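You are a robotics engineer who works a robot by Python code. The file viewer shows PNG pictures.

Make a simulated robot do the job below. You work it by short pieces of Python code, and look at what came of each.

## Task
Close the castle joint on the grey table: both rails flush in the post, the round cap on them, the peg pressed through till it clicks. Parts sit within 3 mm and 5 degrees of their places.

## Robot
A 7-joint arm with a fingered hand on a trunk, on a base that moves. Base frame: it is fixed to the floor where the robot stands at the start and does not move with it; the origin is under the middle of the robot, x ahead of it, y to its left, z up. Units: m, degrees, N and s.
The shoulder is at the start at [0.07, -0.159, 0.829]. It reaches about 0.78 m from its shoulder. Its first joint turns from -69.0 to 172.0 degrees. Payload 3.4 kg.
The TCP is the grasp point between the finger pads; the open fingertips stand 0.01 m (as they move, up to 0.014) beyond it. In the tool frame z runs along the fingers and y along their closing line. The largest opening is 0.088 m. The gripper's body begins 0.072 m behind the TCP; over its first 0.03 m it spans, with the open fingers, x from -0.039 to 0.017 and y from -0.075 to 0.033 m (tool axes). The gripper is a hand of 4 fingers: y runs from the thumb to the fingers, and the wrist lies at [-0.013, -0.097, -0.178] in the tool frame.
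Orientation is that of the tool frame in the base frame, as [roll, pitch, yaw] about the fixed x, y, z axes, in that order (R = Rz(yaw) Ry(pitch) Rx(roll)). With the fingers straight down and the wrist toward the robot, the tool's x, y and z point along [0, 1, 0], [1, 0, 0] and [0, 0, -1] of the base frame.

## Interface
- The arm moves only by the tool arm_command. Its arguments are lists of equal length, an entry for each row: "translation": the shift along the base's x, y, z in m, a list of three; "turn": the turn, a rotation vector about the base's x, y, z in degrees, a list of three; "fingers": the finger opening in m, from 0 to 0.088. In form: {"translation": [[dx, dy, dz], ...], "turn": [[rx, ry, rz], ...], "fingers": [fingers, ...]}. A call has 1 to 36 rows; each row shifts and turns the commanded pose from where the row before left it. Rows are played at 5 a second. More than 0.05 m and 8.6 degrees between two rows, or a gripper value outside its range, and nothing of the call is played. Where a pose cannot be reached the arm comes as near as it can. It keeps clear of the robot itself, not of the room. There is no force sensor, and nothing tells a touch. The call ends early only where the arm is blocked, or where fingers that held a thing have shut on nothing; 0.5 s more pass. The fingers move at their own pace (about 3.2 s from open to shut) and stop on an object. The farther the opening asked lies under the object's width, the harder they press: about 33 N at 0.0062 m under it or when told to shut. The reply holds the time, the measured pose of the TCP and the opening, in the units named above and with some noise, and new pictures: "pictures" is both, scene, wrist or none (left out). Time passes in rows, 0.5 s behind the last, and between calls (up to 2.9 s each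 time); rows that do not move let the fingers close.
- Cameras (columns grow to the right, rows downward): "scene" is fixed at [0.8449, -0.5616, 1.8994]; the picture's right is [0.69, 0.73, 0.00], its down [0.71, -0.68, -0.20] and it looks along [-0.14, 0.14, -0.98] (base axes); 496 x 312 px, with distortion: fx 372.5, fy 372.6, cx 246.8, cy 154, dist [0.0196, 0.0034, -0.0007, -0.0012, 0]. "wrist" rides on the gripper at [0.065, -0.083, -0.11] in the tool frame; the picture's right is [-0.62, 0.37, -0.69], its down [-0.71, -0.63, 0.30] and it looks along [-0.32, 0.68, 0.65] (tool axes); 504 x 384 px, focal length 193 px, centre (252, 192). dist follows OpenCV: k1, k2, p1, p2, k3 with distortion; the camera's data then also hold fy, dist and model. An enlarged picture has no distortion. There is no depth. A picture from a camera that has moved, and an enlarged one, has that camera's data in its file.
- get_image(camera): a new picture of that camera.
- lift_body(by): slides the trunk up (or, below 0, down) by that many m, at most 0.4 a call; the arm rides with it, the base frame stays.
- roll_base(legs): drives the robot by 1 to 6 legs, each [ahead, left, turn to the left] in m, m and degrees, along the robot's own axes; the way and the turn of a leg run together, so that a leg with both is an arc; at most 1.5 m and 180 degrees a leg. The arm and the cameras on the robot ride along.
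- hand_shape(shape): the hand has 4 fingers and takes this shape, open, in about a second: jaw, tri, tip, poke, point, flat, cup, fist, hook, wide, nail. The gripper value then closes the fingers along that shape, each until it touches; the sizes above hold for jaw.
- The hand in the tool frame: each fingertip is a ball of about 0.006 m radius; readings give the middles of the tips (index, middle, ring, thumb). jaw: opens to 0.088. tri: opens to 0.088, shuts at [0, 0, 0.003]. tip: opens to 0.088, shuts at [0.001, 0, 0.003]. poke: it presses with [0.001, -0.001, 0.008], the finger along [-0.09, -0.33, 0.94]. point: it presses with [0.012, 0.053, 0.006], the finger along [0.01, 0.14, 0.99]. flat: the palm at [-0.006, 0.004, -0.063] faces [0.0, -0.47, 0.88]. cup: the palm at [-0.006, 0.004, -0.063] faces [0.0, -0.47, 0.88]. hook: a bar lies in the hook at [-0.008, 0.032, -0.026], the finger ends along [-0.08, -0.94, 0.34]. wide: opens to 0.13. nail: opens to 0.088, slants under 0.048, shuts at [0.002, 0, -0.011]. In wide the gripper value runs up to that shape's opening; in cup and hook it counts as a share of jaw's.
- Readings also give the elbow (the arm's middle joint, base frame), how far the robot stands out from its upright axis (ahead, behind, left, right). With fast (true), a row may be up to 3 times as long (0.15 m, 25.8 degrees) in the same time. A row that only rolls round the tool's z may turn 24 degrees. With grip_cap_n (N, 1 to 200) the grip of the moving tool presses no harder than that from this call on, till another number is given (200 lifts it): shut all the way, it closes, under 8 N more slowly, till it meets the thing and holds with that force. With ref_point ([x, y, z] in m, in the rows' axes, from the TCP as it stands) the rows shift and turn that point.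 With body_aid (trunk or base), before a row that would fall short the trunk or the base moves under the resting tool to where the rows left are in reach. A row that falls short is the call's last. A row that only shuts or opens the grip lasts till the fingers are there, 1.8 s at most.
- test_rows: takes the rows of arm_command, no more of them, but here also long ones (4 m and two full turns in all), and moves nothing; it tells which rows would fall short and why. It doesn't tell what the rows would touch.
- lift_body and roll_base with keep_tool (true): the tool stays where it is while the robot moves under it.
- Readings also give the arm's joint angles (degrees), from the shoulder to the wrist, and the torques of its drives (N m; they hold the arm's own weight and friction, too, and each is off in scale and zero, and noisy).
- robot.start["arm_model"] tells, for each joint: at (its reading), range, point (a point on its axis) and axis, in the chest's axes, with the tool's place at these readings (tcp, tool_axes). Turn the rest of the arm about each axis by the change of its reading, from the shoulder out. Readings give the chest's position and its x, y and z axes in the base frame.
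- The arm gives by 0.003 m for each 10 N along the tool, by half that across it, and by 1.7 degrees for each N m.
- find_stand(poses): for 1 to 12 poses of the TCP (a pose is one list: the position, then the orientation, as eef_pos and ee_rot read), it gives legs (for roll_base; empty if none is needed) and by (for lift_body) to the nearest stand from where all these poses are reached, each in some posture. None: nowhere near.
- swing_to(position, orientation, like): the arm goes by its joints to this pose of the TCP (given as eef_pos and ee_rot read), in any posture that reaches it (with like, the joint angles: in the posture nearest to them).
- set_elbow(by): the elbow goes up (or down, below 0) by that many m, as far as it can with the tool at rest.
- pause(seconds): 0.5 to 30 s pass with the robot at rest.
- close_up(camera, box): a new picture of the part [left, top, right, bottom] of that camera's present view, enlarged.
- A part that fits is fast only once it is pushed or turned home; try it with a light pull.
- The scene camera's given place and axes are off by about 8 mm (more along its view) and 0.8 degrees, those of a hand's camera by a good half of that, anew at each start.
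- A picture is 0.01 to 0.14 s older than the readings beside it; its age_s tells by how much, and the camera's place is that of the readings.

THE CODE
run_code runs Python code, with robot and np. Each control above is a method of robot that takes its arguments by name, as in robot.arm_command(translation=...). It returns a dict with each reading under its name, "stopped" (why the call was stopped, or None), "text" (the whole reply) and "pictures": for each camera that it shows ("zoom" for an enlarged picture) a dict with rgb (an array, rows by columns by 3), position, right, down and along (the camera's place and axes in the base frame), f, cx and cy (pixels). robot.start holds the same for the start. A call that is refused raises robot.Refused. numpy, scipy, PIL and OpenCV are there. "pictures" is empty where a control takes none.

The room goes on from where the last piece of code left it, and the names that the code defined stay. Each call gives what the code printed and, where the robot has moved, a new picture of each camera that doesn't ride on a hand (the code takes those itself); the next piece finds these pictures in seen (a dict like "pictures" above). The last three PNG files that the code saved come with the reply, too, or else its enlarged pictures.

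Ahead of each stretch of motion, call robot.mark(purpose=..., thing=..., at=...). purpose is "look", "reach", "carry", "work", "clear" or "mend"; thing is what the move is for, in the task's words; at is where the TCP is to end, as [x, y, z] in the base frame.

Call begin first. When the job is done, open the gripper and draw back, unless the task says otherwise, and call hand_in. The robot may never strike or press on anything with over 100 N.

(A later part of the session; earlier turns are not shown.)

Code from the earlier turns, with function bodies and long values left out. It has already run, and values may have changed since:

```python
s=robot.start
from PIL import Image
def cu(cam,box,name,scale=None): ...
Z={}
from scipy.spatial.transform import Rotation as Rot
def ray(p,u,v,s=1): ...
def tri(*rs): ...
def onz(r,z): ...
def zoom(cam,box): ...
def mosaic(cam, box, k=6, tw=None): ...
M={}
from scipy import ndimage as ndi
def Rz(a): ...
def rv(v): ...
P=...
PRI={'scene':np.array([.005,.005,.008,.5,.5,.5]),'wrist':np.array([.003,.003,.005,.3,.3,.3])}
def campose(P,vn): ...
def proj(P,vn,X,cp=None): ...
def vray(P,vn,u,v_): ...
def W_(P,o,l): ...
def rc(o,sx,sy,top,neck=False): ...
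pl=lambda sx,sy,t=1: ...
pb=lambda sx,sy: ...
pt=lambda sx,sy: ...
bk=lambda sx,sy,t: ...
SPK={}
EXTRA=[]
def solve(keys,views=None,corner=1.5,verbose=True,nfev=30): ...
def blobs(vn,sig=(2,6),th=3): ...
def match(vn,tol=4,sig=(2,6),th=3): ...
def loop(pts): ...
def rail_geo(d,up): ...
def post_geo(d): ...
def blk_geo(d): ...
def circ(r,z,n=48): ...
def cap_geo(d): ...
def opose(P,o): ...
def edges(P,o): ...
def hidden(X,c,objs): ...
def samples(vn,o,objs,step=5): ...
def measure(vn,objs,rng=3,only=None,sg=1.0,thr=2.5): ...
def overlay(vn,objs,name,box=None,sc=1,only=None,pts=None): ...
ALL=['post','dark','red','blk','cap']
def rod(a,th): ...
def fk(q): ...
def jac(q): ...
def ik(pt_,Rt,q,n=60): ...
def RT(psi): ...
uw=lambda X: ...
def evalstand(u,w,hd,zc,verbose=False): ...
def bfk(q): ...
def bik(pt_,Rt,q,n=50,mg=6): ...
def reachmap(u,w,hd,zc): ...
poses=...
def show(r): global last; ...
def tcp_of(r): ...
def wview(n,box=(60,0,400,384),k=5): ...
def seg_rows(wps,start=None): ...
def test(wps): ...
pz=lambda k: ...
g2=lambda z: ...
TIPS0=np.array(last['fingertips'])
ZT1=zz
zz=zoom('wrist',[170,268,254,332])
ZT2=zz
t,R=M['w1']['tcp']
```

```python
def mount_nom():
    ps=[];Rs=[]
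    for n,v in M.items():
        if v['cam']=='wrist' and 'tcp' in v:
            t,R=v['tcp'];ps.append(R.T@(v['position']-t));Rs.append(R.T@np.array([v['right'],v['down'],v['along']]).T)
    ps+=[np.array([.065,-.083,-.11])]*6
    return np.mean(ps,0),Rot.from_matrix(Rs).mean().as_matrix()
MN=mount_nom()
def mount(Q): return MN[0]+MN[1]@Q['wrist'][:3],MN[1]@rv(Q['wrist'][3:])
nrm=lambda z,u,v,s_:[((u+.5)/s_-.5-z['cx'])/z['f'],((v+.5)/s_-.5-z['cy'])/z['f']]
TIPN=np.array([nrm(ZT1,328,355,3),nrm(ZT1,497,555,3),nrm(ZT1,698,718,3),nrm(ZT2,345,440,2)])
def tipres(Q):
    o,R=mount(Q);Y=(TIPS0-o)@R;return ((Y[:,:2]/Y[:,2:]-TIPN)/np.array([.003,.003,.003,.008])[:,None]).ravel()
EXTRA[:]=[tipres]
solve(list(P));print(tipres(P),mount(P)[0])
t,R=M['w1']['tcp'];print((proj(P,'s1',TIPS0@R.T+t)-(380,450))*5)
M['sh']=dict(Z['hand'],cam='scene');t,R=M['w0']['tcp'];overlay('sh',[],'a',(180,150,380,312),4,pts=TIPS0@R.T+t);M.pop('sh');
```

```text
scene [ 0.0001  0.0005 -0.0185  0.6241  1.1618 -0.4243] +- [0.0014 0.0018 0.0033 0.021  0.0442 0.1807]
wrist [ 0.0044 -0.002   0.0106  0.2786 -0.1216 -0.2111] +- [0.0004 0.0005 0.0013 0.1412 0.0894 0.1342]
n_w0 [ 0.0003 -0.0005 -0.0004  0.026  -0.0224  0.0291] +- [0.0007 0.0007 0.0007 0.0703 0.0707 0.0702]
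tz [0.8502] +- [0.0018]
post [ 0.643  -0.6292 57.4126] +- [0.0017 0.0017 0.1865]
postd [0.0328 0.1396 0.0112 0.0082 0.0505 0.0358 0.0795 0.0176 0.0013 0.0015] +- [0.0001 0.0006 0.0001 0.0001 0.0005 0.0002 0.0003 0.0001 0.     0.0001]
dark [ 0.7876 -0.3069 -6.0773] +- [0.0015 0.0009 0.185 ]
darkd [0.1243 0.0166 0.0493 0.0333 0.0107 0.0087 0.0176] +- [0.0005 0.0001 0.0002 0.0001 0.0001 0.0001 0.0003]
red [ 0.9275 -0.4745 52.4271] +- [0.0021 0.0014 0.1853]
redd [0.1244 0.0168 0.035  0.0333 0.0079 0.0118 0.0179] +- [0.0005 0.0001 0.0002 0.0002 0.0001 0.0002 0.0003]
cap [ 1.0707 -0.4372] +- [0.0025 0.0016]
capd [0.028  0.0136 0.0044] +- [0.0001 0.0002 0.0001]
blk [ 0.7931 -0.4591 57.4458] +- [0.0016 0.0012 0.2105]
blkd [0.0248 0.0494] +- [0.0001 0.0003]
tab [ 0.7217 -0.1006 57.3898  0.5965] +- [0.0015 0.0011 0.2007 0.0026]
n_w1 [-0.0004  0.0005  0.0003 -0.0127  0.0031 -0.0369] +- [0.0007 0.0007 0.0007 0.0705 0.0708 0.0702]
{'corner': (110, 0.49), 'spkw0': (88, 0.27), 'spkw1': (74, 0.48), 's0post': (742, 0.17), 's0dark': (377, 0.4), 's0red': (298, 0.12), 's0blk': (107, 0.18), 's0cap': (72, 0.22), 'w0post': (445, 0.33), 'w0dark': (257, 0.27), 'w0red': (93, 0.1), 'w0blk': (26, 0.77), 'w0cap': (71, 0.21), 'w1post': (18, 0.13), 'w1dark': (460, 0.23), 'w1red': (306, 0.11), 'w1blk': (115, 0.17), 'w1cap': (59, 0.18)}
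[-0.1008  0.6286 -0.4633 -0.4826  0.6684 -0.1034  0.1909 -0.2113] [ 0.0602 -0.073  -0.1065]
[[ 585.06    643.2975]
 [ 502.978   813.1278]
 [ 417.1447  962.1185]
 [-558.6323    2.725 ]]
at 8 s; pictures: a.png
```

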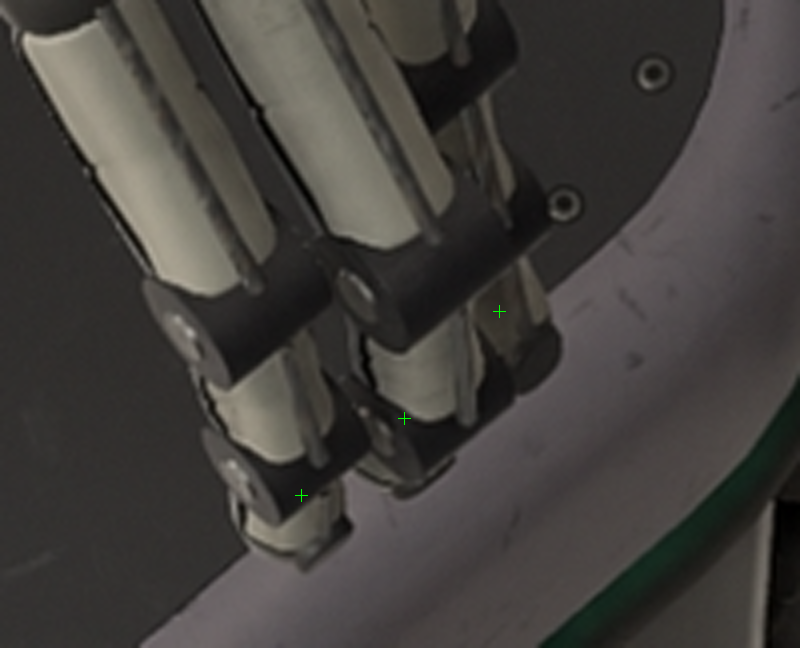

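```python
from scipy.spatial.transform import Slerp
CMD=[np.array([0.7467,-0.3468,1.1128]),Rot.from_euler('xyz',[-179.92,-0.15,103.95],degrees=True).as_matrix()];OPEN=0.088
def plan(wps,v=0.035,w=7.5,smooth=0.04,ease=True,nmin=1):
    pts_=[CMD[0]]+[np.array(a[0],float) for a in wps];Rs=Rot.from_matrix([CMD[1]]+[a[1] for a in wps])
    dl=[max(np.linalg.norm(pts_[i+1]-pts_[i])/v,np.degrees((Rs[i+1]*Rs[i].inv()).magnitude())/w,1e-3) for i in range(len(wps))]
    S=np.r_[0,np.cumsum(dl)];g=np.linspace(0,S[-1],600)
    X=np.stack([np.interp(g,S,np.array(pts_)[:,k]) for k in range(3)],1)
    if len(wps)>1 and smooth:
        h=min(250,max(1,int(smooth/v/(g[1]-g[0]))));Xp=np.r_[2*X[0]-X[h:0:-1],X,2*X[-1]-X[-2:-h-2:-1]]
        X=ndi.uniform_filter1d(Xp,2*h+1,axis=0)[h:-h]
    n=max(nmin,int(np.ceil(S[-1]+(1.8 if ease and S[-1]>1.5 else 0))))
    sp=np.minimum(1,np.minimum(np.arange(n)+1,n-np.arange(n))/2.7) if ease else np.ones(n)
    ss=np.minimum(np.cumsum(sp)/sp.sum()*S[-1],S[-1]);sl=Slerp(S,Rs)
    return [(np.array([np.interp(a,g,X[:,k]) for k in range(3)]),sl(a).as_matrix()) for a in ss]
def play(rows,op=None,frac=(0,1),**kw):
    global OPEN
    tr,tu=seg_rows(rows,CMD);n=len(tr);op=OPEN if op is None else op
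    f=[float(np.interp((i+1)/n,frac,[OPEN,op])) for i in range(n)]
    r=robot.arm_command(translation=tr,turn=tu,fingers=f,**kw);show(r)
    OPEN=op
    CMD[:]=[rows[-1][0].copy(),rows[-1][1].copy()]
    t,R=tcp_of(r);print(n,'rows; err mm',((t-CMD[0])*1000).round(1),'deg',np.degrees(Rot.from_matrix(R@CMD[1].T).as_rotvec()).round(2))
    if r['stopped']: raise RuntimeError(r['text'])
    return r
def grip(op,n=1,**kw): 
    r=play([tuple(CMD)]*n,op,frac=(-1,0),**kw);print(r['fingertips']);return r
X=W_(P,'dark',[.052,0,.08])[0];R=RT(P['dark'][2]+90)
robot.mark(purpose='reach',thing='dark rail',at=W_(P,'dark',[.052,0,.037])[0].tolist())
play(plan([(X,R)]),0.058)
wview('w2',(0,20,400,384),k=4)
overlay('w2',ALL,'a')
```

```text
{'stopped': None, 'time_s': 11.2, 'eef_pos': [0.8399, -0.3119, 0.932], 'ee_rot': [179.9, -0.2, 173.6], 'opening': 0.0564, 'joint angles': [118.4, 23.5, -2.3, 59.5, 32.2, -62.1, -108.2], 'joint torques': [13.23, -2.31, 1.19, -4.09, 0.24, -0.13, 0.17], 'robot x, y, heading': [0.219, -0.2052, 14.1], 'chest position': [0.2168, -0.2049, 1.1481]}
12 rows; err mm [0.6 0.5 1.8] deg [ 0.12  0.19 -0.32]
w2 cam in tool [ 0.0651 -0.0827 -0.1108] [-0.6206  0.3676 -0.6926] [-0.325   0.6832  0.6539]
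at 11 s; pictures: scene, a.png
```

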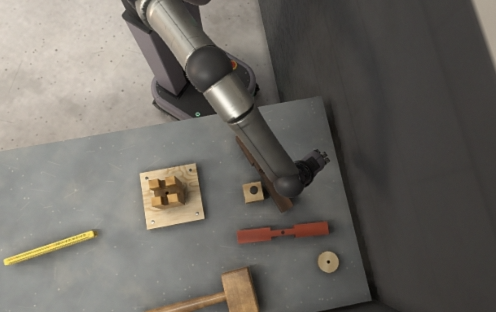

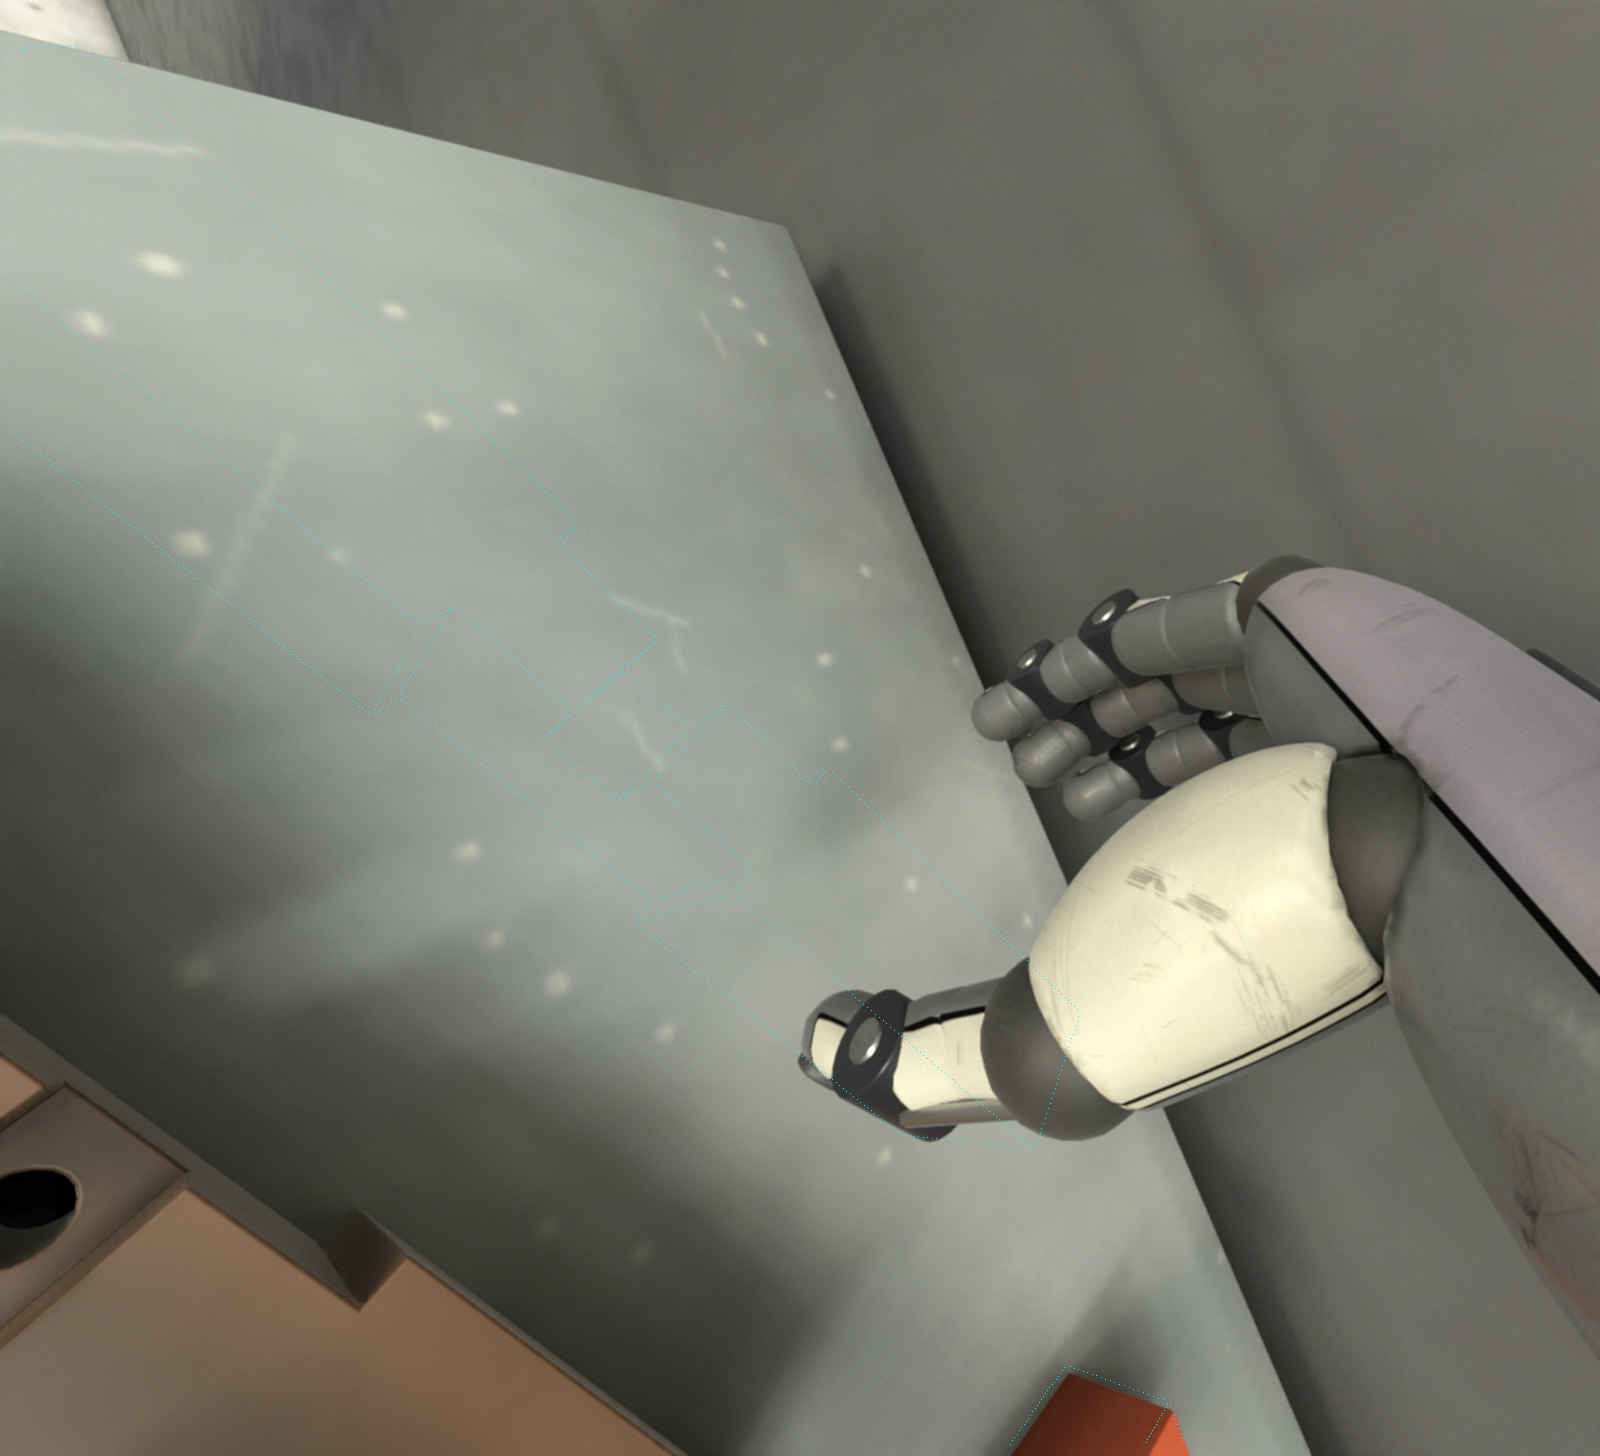

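```python
M['s2']=mosaic('scene',[120,85,380,312]);overlay('s2',ALL,'a')
wview('w2',(0,0,400,384),k=3);overlay('w2',ALL,'b')
```

```text
w2 cam in tool [ 0.0651 -0.0827 -0.1108] [-0.6206  0.3676 -0.6926] [-0.325   0.6832  0.6539]
at 11 s; pictures: a.png, b.png
```

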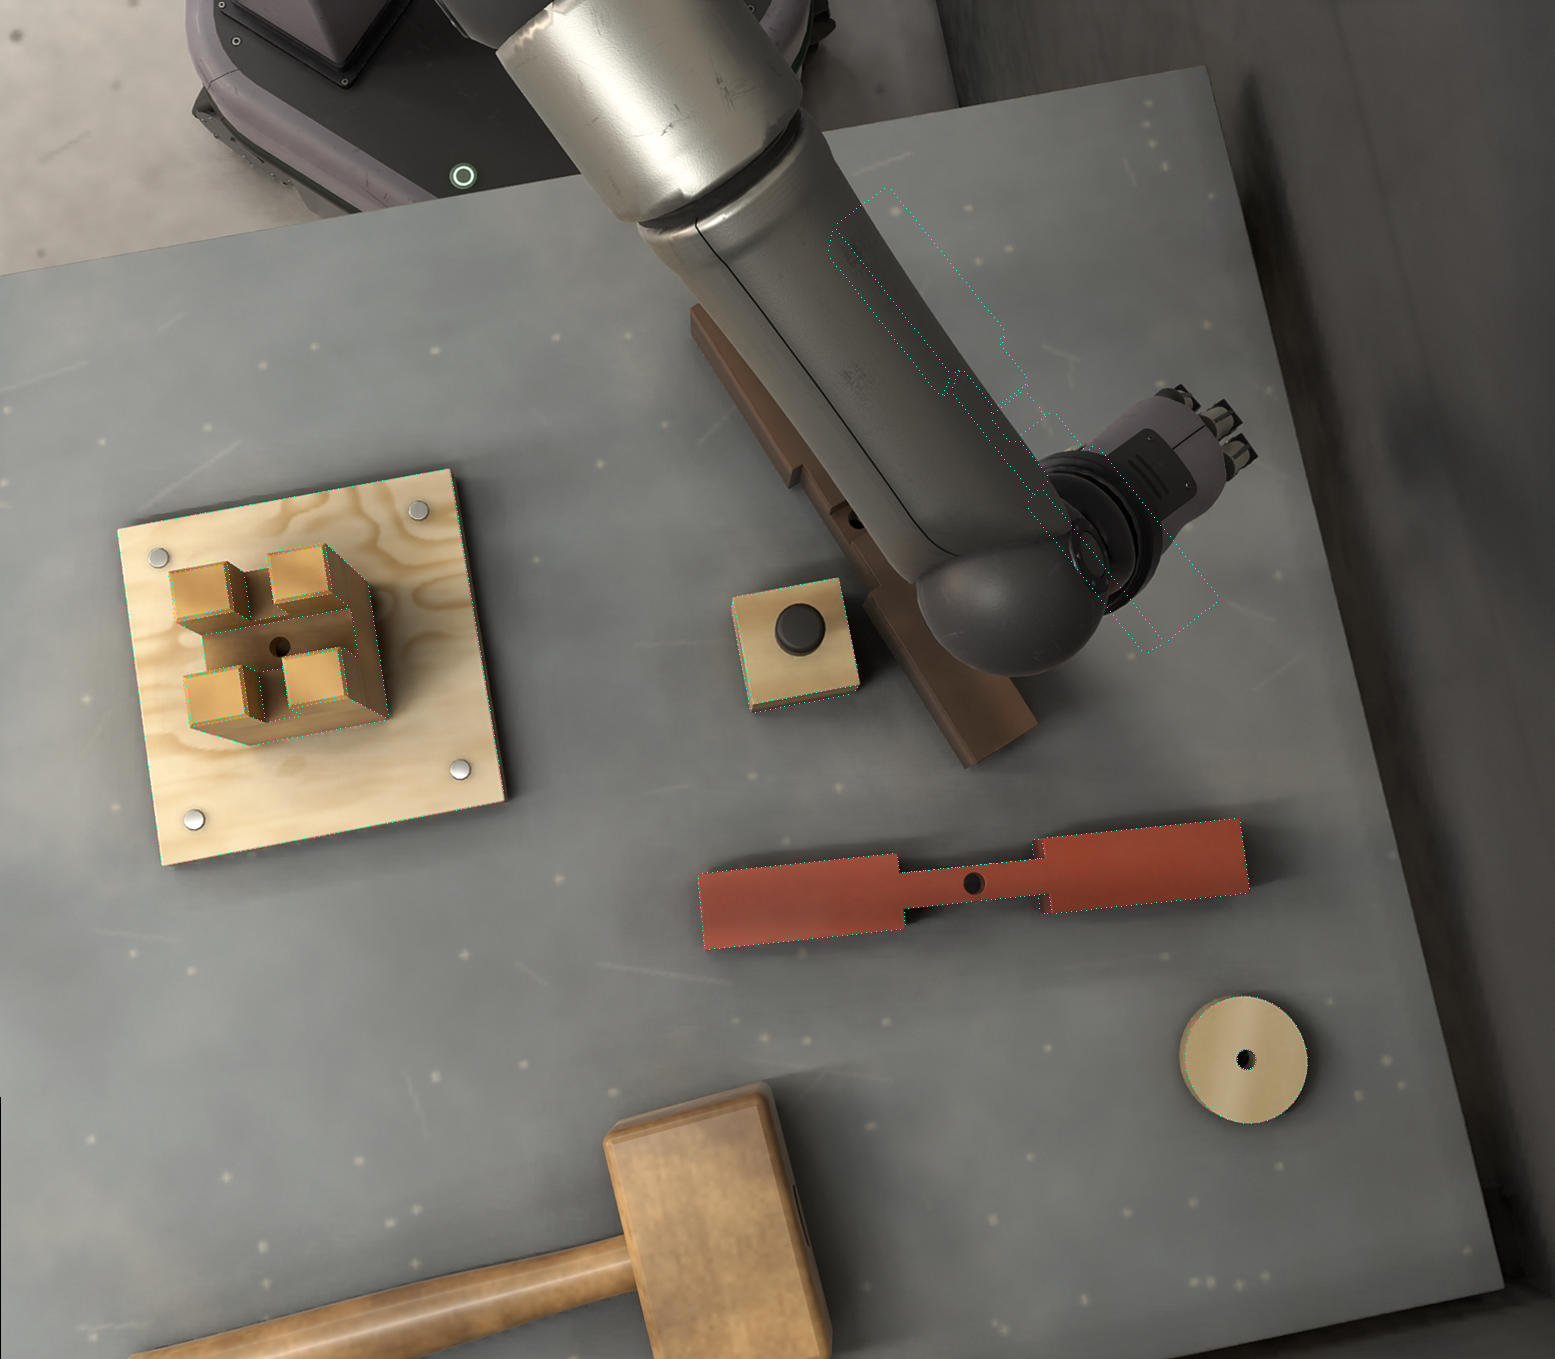

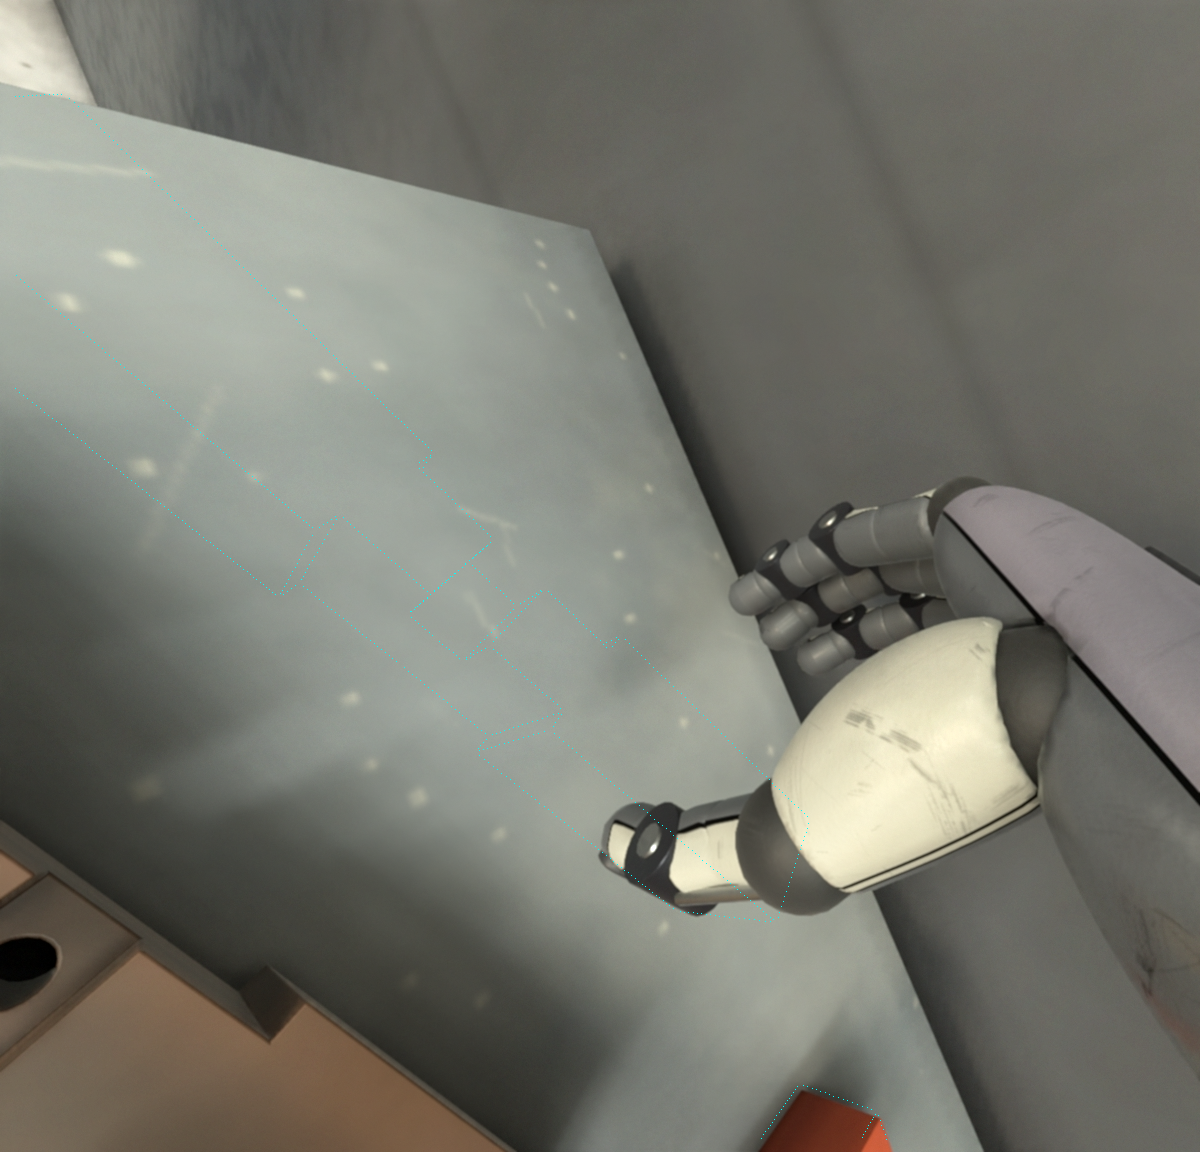

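```python
a=onz(vray(P,'s2',691,331),P['tz'][0]);b=onz(vray(P,'s2',968,768),P['tz'][0]);yaw=np.degrees(np.arctan2(*(b-a)[1::-1]))
P['dark@1']=np.r_[((a+b)/2+Rz(yaw)@[0,.0166,0])[:2],yaw];print(P['dark@1'],np.linalg.norm(b-a))
A2=['post','dark@1','red','blk','cap']
MN=mount_nom()
match('w2',tol=12,sig=(3,9));solve(['n_w2'],views=['w2'],verbose=False);match('w2',tol=4,sig=(3,9))
measure('s2',A2,3,only=['dark@1']);solve(list(P),verbose=False)
for rng in(5,2):
    measure('s2',A2,2,only=['dark@1']);measure('w2',A2,rng,sg=1.5);solve(list(P),verbose=rng==2)
print(mount(P)[0],tipres(P))
r0=vray(P,'s0',1097.3,625.5)
for z in(.92,.93,.94,.95,.96): print(z,onz(r0,z)[:2]-P['blk'][:2])
t,R=opose(P,'dark@1');print('blk corners in rail frame',(W_(P,'blk',[[a*.025,b*.025,.05] for a in(-1,1) for b in(-1,1)])-t)@R,(W_(P,'blk',[0,0,0])-t)@R)
print('red',(W_(P,'red',[[a*.124,b*.017,.035] for a in(-1,1) for b in(-1,1)])-t)@R)
```

```text
[  0.7708  -0.395  -11.4255] 0.25054572854291246
w2 152 68 22 [-0.3284  1.0019]
w2 152 68 21 [-0.0056 -0.0533]
scene [-0.0006  0.0008 -0.017   0.6316  1.1992 -0.3812] +- [0.0013 0.0011 0.0024 0.0208 0.0427 0.1745]
wrist [ 0.0043 -0.0019  0.0114  0.2671 -0.0983 -0.178 ] +- [0.0004 0.0005 0.001  0.1337 0.0814 0.1267]
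n_w0 [ 0.0008 -0.0008 -0.0003  0.0137 -0.0321  0.032 ] +- [0.0006 0.0007 0.0007 0.0585 0.0615 0.0586]
tz [0.8507] +- [0.0011]
post [ 0.6431 -0.6289 57.3649] +- [0.0015 0.0011 0.1803]
postd [0.0328 0.1393 0.0112 0.0082 0.0504 0.0358 0.0793 0.0175 0.0013 0.0015] +- [0.0001 0.0004 0.0001 0.     0.0005 0.0002 0.0002 0.0001 0.     0.0001]
dark [ 0.7877 -0.3073 -6.1256] +- [0.0008 0.0006 0.1787]
darkd [0.1241 0.0166 0.0493 0.0332 0.0107 0.0088 0.0178] +- [0.0003 0.     0.0002 0.0001 0.     0.     0.0002]
red [ 0.9272 -0.4747 52.3692] +- [0.0013 0.0009 0.1791]
redd [0.1242 0.0168 0.035  0.0332 0.0079 0.0117 0.0179] +- [0.0003 0.0001 0.0001 0.0001 0.     0.0002 0.0003]
cap [ 1.0702 -0.4376] +- [0.0015 0.0012]
capd [0.028  0.0136 0.0044] +- [0.0001 0.0002 0.0001]
blk [ 0.793  -0.4592 57.3958] +- [0.0011 0.0007 0.2049]
blkd [0.0248 0.0493] +- [0.0001 0.0002]
tab [ 0.7221 -0.1013 57.3422  0.5954] +- [0.0009 0.0009 0.195  0.0018]
n_w1 [-0.0001  0.0007 -0.0001 -0.0285 -0.0078 -0.0291] +- [0.0006 0.0006 0.0005 0.0587 0.0617 0.059 ]
n_w2 [-0.0006 -0.0001  0.0007  0.0378  0.0287 -0.0077] +- [0.0005 0.0007 0.0006 0.0623 0.0683 0.0609]
dark@1 [  0.7708  -0.3963 -11.6205] +- [0.001  0.0006 0.1798]
{'corner': (110, 0.51), 'spkw0': (88, 0.28), 'spkw1': (74, 0.48), 'spkw2': (42, 0.44), 's0post': (742, 0.16), 's0dark': (377, 0.37), 's0red': (298, 0.12), 's0blk': (107, 0.16), 's0cap': (72, 0.22), 'w0post': (445, 0.34), 'w0dark': (257, 0.28), 'w0red': (93, 0.13), 'w0blk': (26, 0.77), 'w0cap': (71, 0.21), 'w1post': (18, 0.14), 'w1dark': (460, 0.25), 'w1red': (306, 0.12), 'w1blk': (115, 0.17), 'w1cap': (59, 0.18), 's2dark@1': (240, 0.45), 'w2dark@1': (193, 0.1), 'w2red': (44, 0.09)}
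[ 0.0599 -0.0724 -0.106 ] [-0.1837  0.5409 -0.4657 -0.5089  0.7604 -0.0842 -0.0318  0.3037]
0.92 [-0.0022  0.0041]
0.93 [-0.0016  0.003 ]
0.94 [-0.0011  0.0019]
0.95 [-0.0005  0.0008]
0.96 [ 0.0001 -0.0003]
blk corners in rail frame [[ 0.0488 -0.0894  0.05  ]
 [ 0.0021 -0.0715  0.05  ]
 [ 0.0667 -0.0427  0.05  ]
 [ 0.0201 -0.0248  0.05  ]] [[ 0.0344 -0.0571  0.    ]]
red [[ 0.1299 -0.1642  0.035 ]
 [ 0.0993 -0.1492  0.035 ]
 [ 0.2386  0.0587  0.035 ]
 [ 0.2081  0.0736  0.035 ]]
at 11 s; pictures: none, as the robot has not moved
```

```python
X=W_(P,'dark@1',[-.070,0,.07])[0];R=RT(P['dark@1'][2]+90)
robot.mark(purpose='reach',thing='dark rail',at=W_(P,'dark@1',[-.07,0,.037])[0].tolist())
play(plan([(X+[0,0,.008],R),(X,R)],smooth=0.008),0.056)
wview('w3',(0,0,400,384),k=4)
overlay('w3',A2,'a')
```

```text
{'stopped': None, 'time_s': 13.1, 'eef_pos': [0.7024, -0.3804, 0.9213], 'ee_rot': [179.8, -0.2, 168.2], 'opening': 0.0556, 'joint angles': [147.3, 34.5, -19.3, 103.6, 30.9, -43.6, -124.0], 'joint torques': [7.14, -5.03, 2.17, -2.93, 0.16, -0.25, 0.12], 'robot x, y, heading': [0.219, -0.2052, 14.1], 'chest position': [0.2166, -0.2053, 1.1472]}
7 rows; err mm [0.1 1.8 0.6] deg [ 0.24  0.16 -0.18]
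w3 cam in tool [ 0.0664 -0.084  -0.11  ] [-0.62    0.3695 -0.6921] [-0.3239  0.683   0.6548]
at 13 s; pictures: scene, a.png
```

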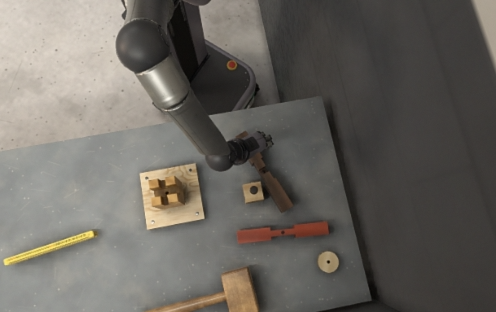

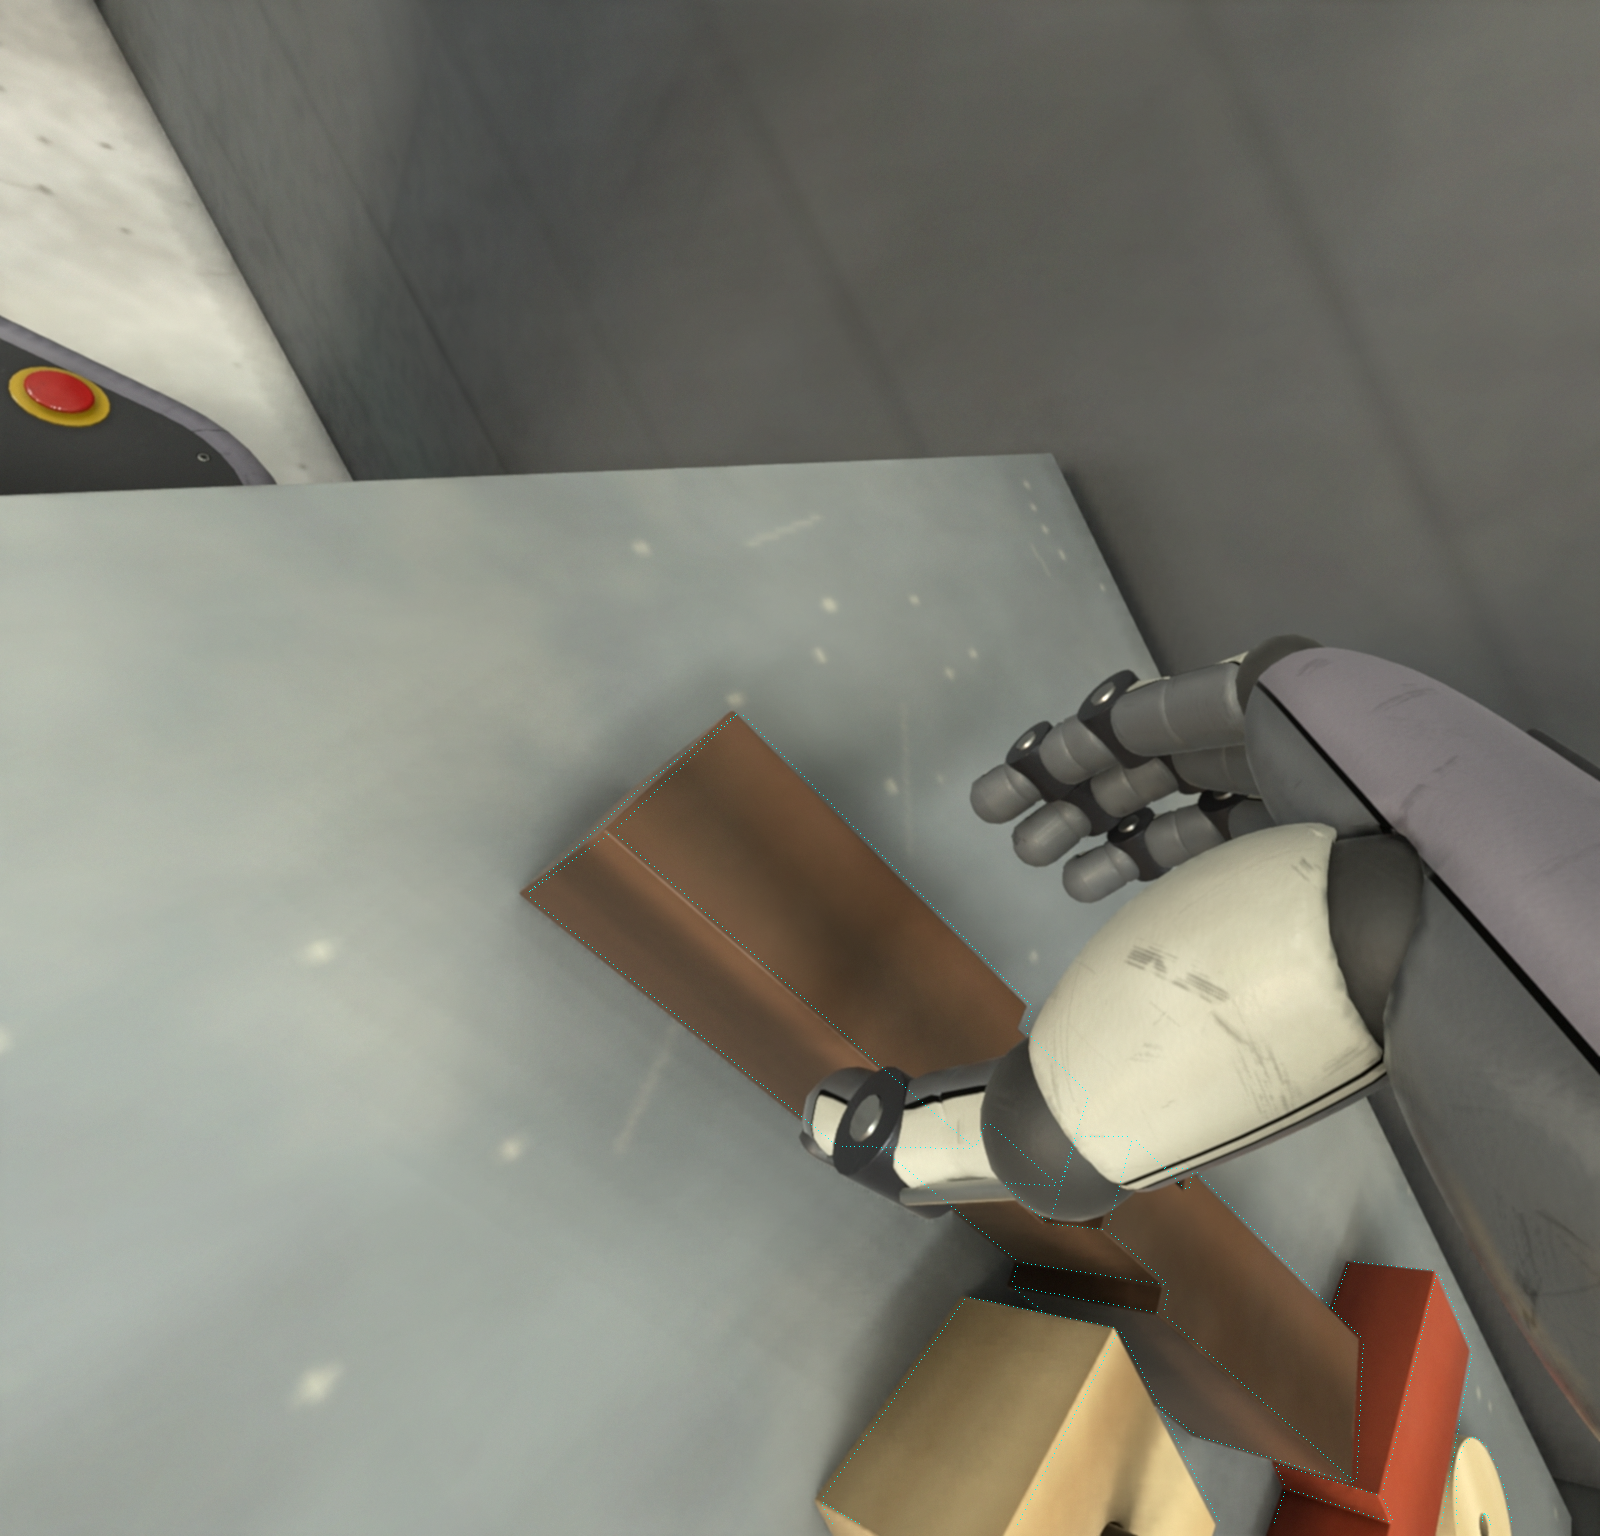

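```python
match('w3',tol=10,sig=(3,9));solve(['n_w3'],views=['w3'],verbose=False);match('w3',tol=4,sig=(3,9))
for rng in(5,2):
    measure('w3',A2,rng,sg=1.5);solve(list(P),verbose=False)
for k in['tz','scene','wrist','post','postd','dark@1','darkd']:print(k,P[k])
def vtcp(vn):
    o,R=campose(P,vn);mo,mR=mount(P);Rt=R@mR.T;return o-Rt@mo,Rt
def dpose(a,b): return ((a[0]-b[0])*1000).round(1),np.degrees(Rot.from_matrix(a[1]@b[1].T).as_rotvec()).round(2)
for n in['w0','w1','w2','w3']: print(n,'vis-read',*dpose(vtcp(n),M[n]['tcp']),'cam noise',P['n_'+n]*[1e3,1e3,1e3,1,1,1])
print('vis-cmd',dpose(vtcp('w3'),CMD))
t,R=opose(P,'dark@1');print((vtcp('w3')[0]-t)@R)
```

```text
w3 152 81 19 [-4.2991 -0.184 ]
w3 152 81 19 [-0.1377 -0.0214]
tz [0.8504]
scene [-0.0013  0.0006 -0.0175  0.6264  1.2196 -0.357 ]
wrist [ 0.0042 -0.0018  0.0112  0.2828 -0.0541 -0.1511]
post [ 0.6426 -0.6291 57.3376]
postd [0.0328 0.1394 0.0112 0.0082 0.0504 0.0358 0.0794 0.0175 0.0013 0.0015]
dark@1 [  0.7705  -0.3965 -11.691 ]
darkd [0.1242 0.0166 0.0494 0.0333 0.0107 0.0088 0.0178]
w0 vis-read [-0.5 -1.1 -0.4] [ 0.07  0.08 -0.03] cam noise [ 0.588  -0.7119 -0.5138 -0.014  -0.0607  0.0242]
w1 vis-read [-0.7  0.5 -0.6] [-0.09  0.01  0.03] cam noise [-0.1898  0.7897 -0.1407 -0.0542 -0.0305 -0.0331]
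w2 vis-read [-0.6  0.6 -0.1] [ 0.03  0.01 -0.01] cam noise [-0.9843 -0.1812  0.6655  0.0098  0.0378 -0.0146]
w3 vis-read [-1.1 -0.5  0.4] [0.02 0.04 0.09] cam noise [0.7507 0.3283 0.0941 0.0599 0.0506 0.0221]
vis-cmd (array([-0.9,  1.3,  1. ]), array([ 0.25,  0.2 , -0.09]))
[-0.0708  0.0013  0.0713]
at 13 s; pictures: none, as the robot has not moved
```

```python
X=W_(P,'dark@1',[-.069,0,.036])[0]
play(plan([(X-[-.0005,.001,.0007],rv([-.2,-.15,0])@CMD[1])],v=0.014),0.046)
grip(0.02)
wview('w4',(60,60,440,384),k=4)
overlay('w4',A2,'a')
```

```text
{'stopped': None, 'time_s': 14.6, 'eef_pos': [0.7017, -0.3832, 0.886], 'ee_rot': [-179.7, 0.1, 168.3], 'opening': 0.046, 'joint angles': [141.7, 38.3, -16.2, 102.1, 30.5, -39.7, -126.9], 'joint torques': [7.58, -4.64, 2.35, -2.89, 0.19, -0.19, 0.08], 'robot x, y, heading': [0.219, -0.2052, 14.1], 'chest position': [0.2163, -0.2053, 1.1472]}
5 rows; err mm [-1.7  0.3  0.3] deg [-0.11  0.11 -0.08]
{'stopped': None, 'time_s': 15.8, 'eef_pos': [0.7021, -0.383, 0.8858], 'ee_rot': [-179.8, 0.1, 168.4], 'opening': 0.0252, 'joint angles': [141.6, 38.3, -16.1, 102.0, 30.4, -39.8, -126.9], 'joint torques': [8.37, -5.34, 1.7, -2.71, 0.19, -0.25, 0.18], 'robot x, y, heading': [0.219, -0.2052, 14.1], 'chest position': [0.2166, -0.2052, 1.1472]}
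1 rows; err mm [-1.3  0.5  0.1] deg [-0.02  0.09  0.02]
[[0.0033, 0.0206, 0.0031], [-0.0096, 0.0203, 0.0034], [-0.0233, 0.0205, 0.0003], [0.0018, -0.0198, 0.0018]]
w4 cam in tool [ 0.0652 -0.0824 -0.11  ] [-0.6186  0.369  -0.6936] [-0.3246  0.6839  0.6535]
at 16 s; pictures: scene, a.png
```

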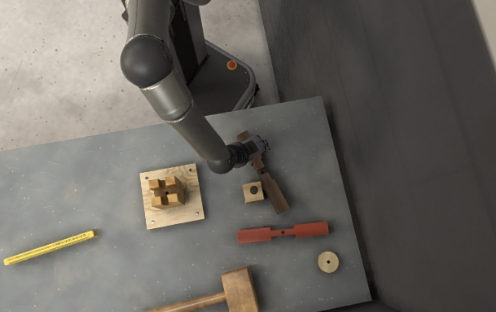

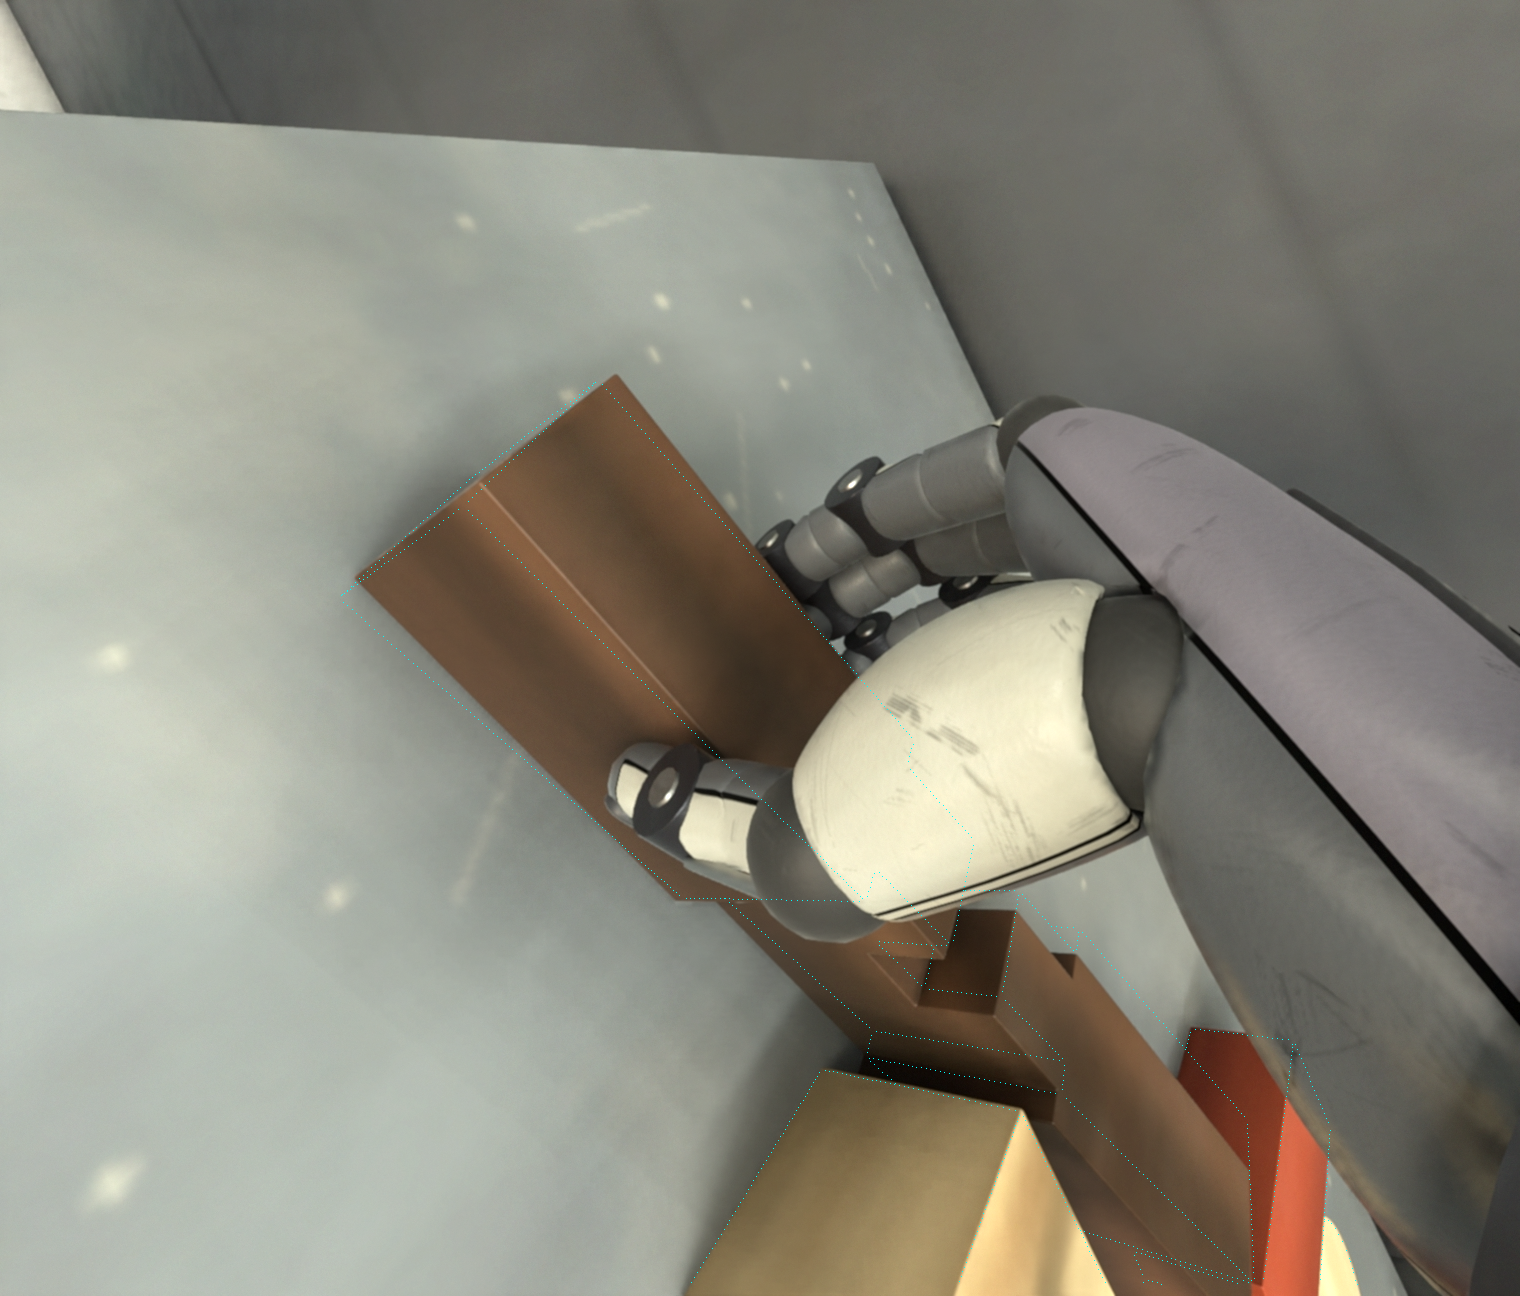

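```python
def fitcam(vn,objs,only):
    try:
        match(vn,tol=10,sig=(3,9))
    except Exception as e: SPK.pop(vn,None)
    if vn in SPK and len(SPK[vn][0])<2: SPK.pop(vn)
    for rng in(8,4,2):
        measure(vn,objs,rng,only=only,sg=max(1.5,rng/2));solve(['n_'+vn],views=[vn],verbose=False)
    print(vn,'vis-read',*dpose(vtcp(vn),M[vn]['tcp']),'vis-cmd',*dpose(vtcp(vn),CMD))
def fitobj(o,views,objs,rngs=(16,10,6,3,2)):
    for rng in rngs:
        for vn in views: measure(vn,objs,rng if vn[0]=='w' else max(2,rng/2),only=[o],sg=max(1,rng/3)*(1.5 if vn[0]=='w' else 1))
        solve([o],views=views,verbose=rng==rngs[-1])
def to6(t,R):
    yaw=np.degrees(np.arctan2(R[1,0]-R[0,1],R[0,0]+R[1,1]));v=np.degrees(Rot.from_matrix(Rz(-yaw)@R).as_rotvec());return np.r_[t,yaw,v[:2]]
M['s4']=mosaic('scene',[220,115,310,225])
P['dark@4']=np.r_[P['dark@1'][:2]+[-.001,-.004],P['tz'],P['dark@1'][2]-3.3,0,0]
A4=['post','dark@4','red','blk','cap']
fitcam('w4',A4,['blk','red']);fitobj('dark@4',['w4','s4'],A4)
t,R=opose(P,'dark@4');print((W_(P,'blk',[[a*.025,b*.025,.05] for a in(-1,1) for b in(-1,1)])-t)@R)
def intool(o,vn):
    t,R=opose(P,o);tt,Rt=vtcp(vn);return Rt.T@(t-tt),Rt.T@R
H4=intool('dark@4','w4');print(H4)
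overlay('w4',A4,'a');overlay('s4',A4,'b',sc=1.5)
```

```text
w4 152 55 18 [-0.7684  0.6078]
w4 vis-read [-0.5  0.4  0.5] [ 0.1  -0.03  0.01] vis-cmd [-1.8  0.9  0.6] [0.09 0.06 0.03]
dark@4 [  0.7693  -0.4002   0.8502 -15.4637  -0.1124  -0.014 ] +- [0.     0.     0.     0.0192 0.0391 0.025 ]
{'spkw4': (36, 0.6), 'w4blk': (156, 0.12), 'w4red': (91, 0.09), 'w4dark@4': (674, 0.19), 's4dark@4': (294, 0.22)}
[[ 0.0548 -0.0821  0.05  ]
 [ 0.007  -0.0673  0.0501]
 [ 0.0697 -0.0344  0.0501]
 [ 0.0219 -0.0195  0.0502]]
(array([-0.0698, -0.0036,  0.0362]), array([[-0.9977, -0.0675, -0.0018],
       [-0.0675,  0.9977,  0.0004],
       [ 0.0018,  0.0005, -1.    ]]))
at 16 s; pictures: a.png, b.png
```

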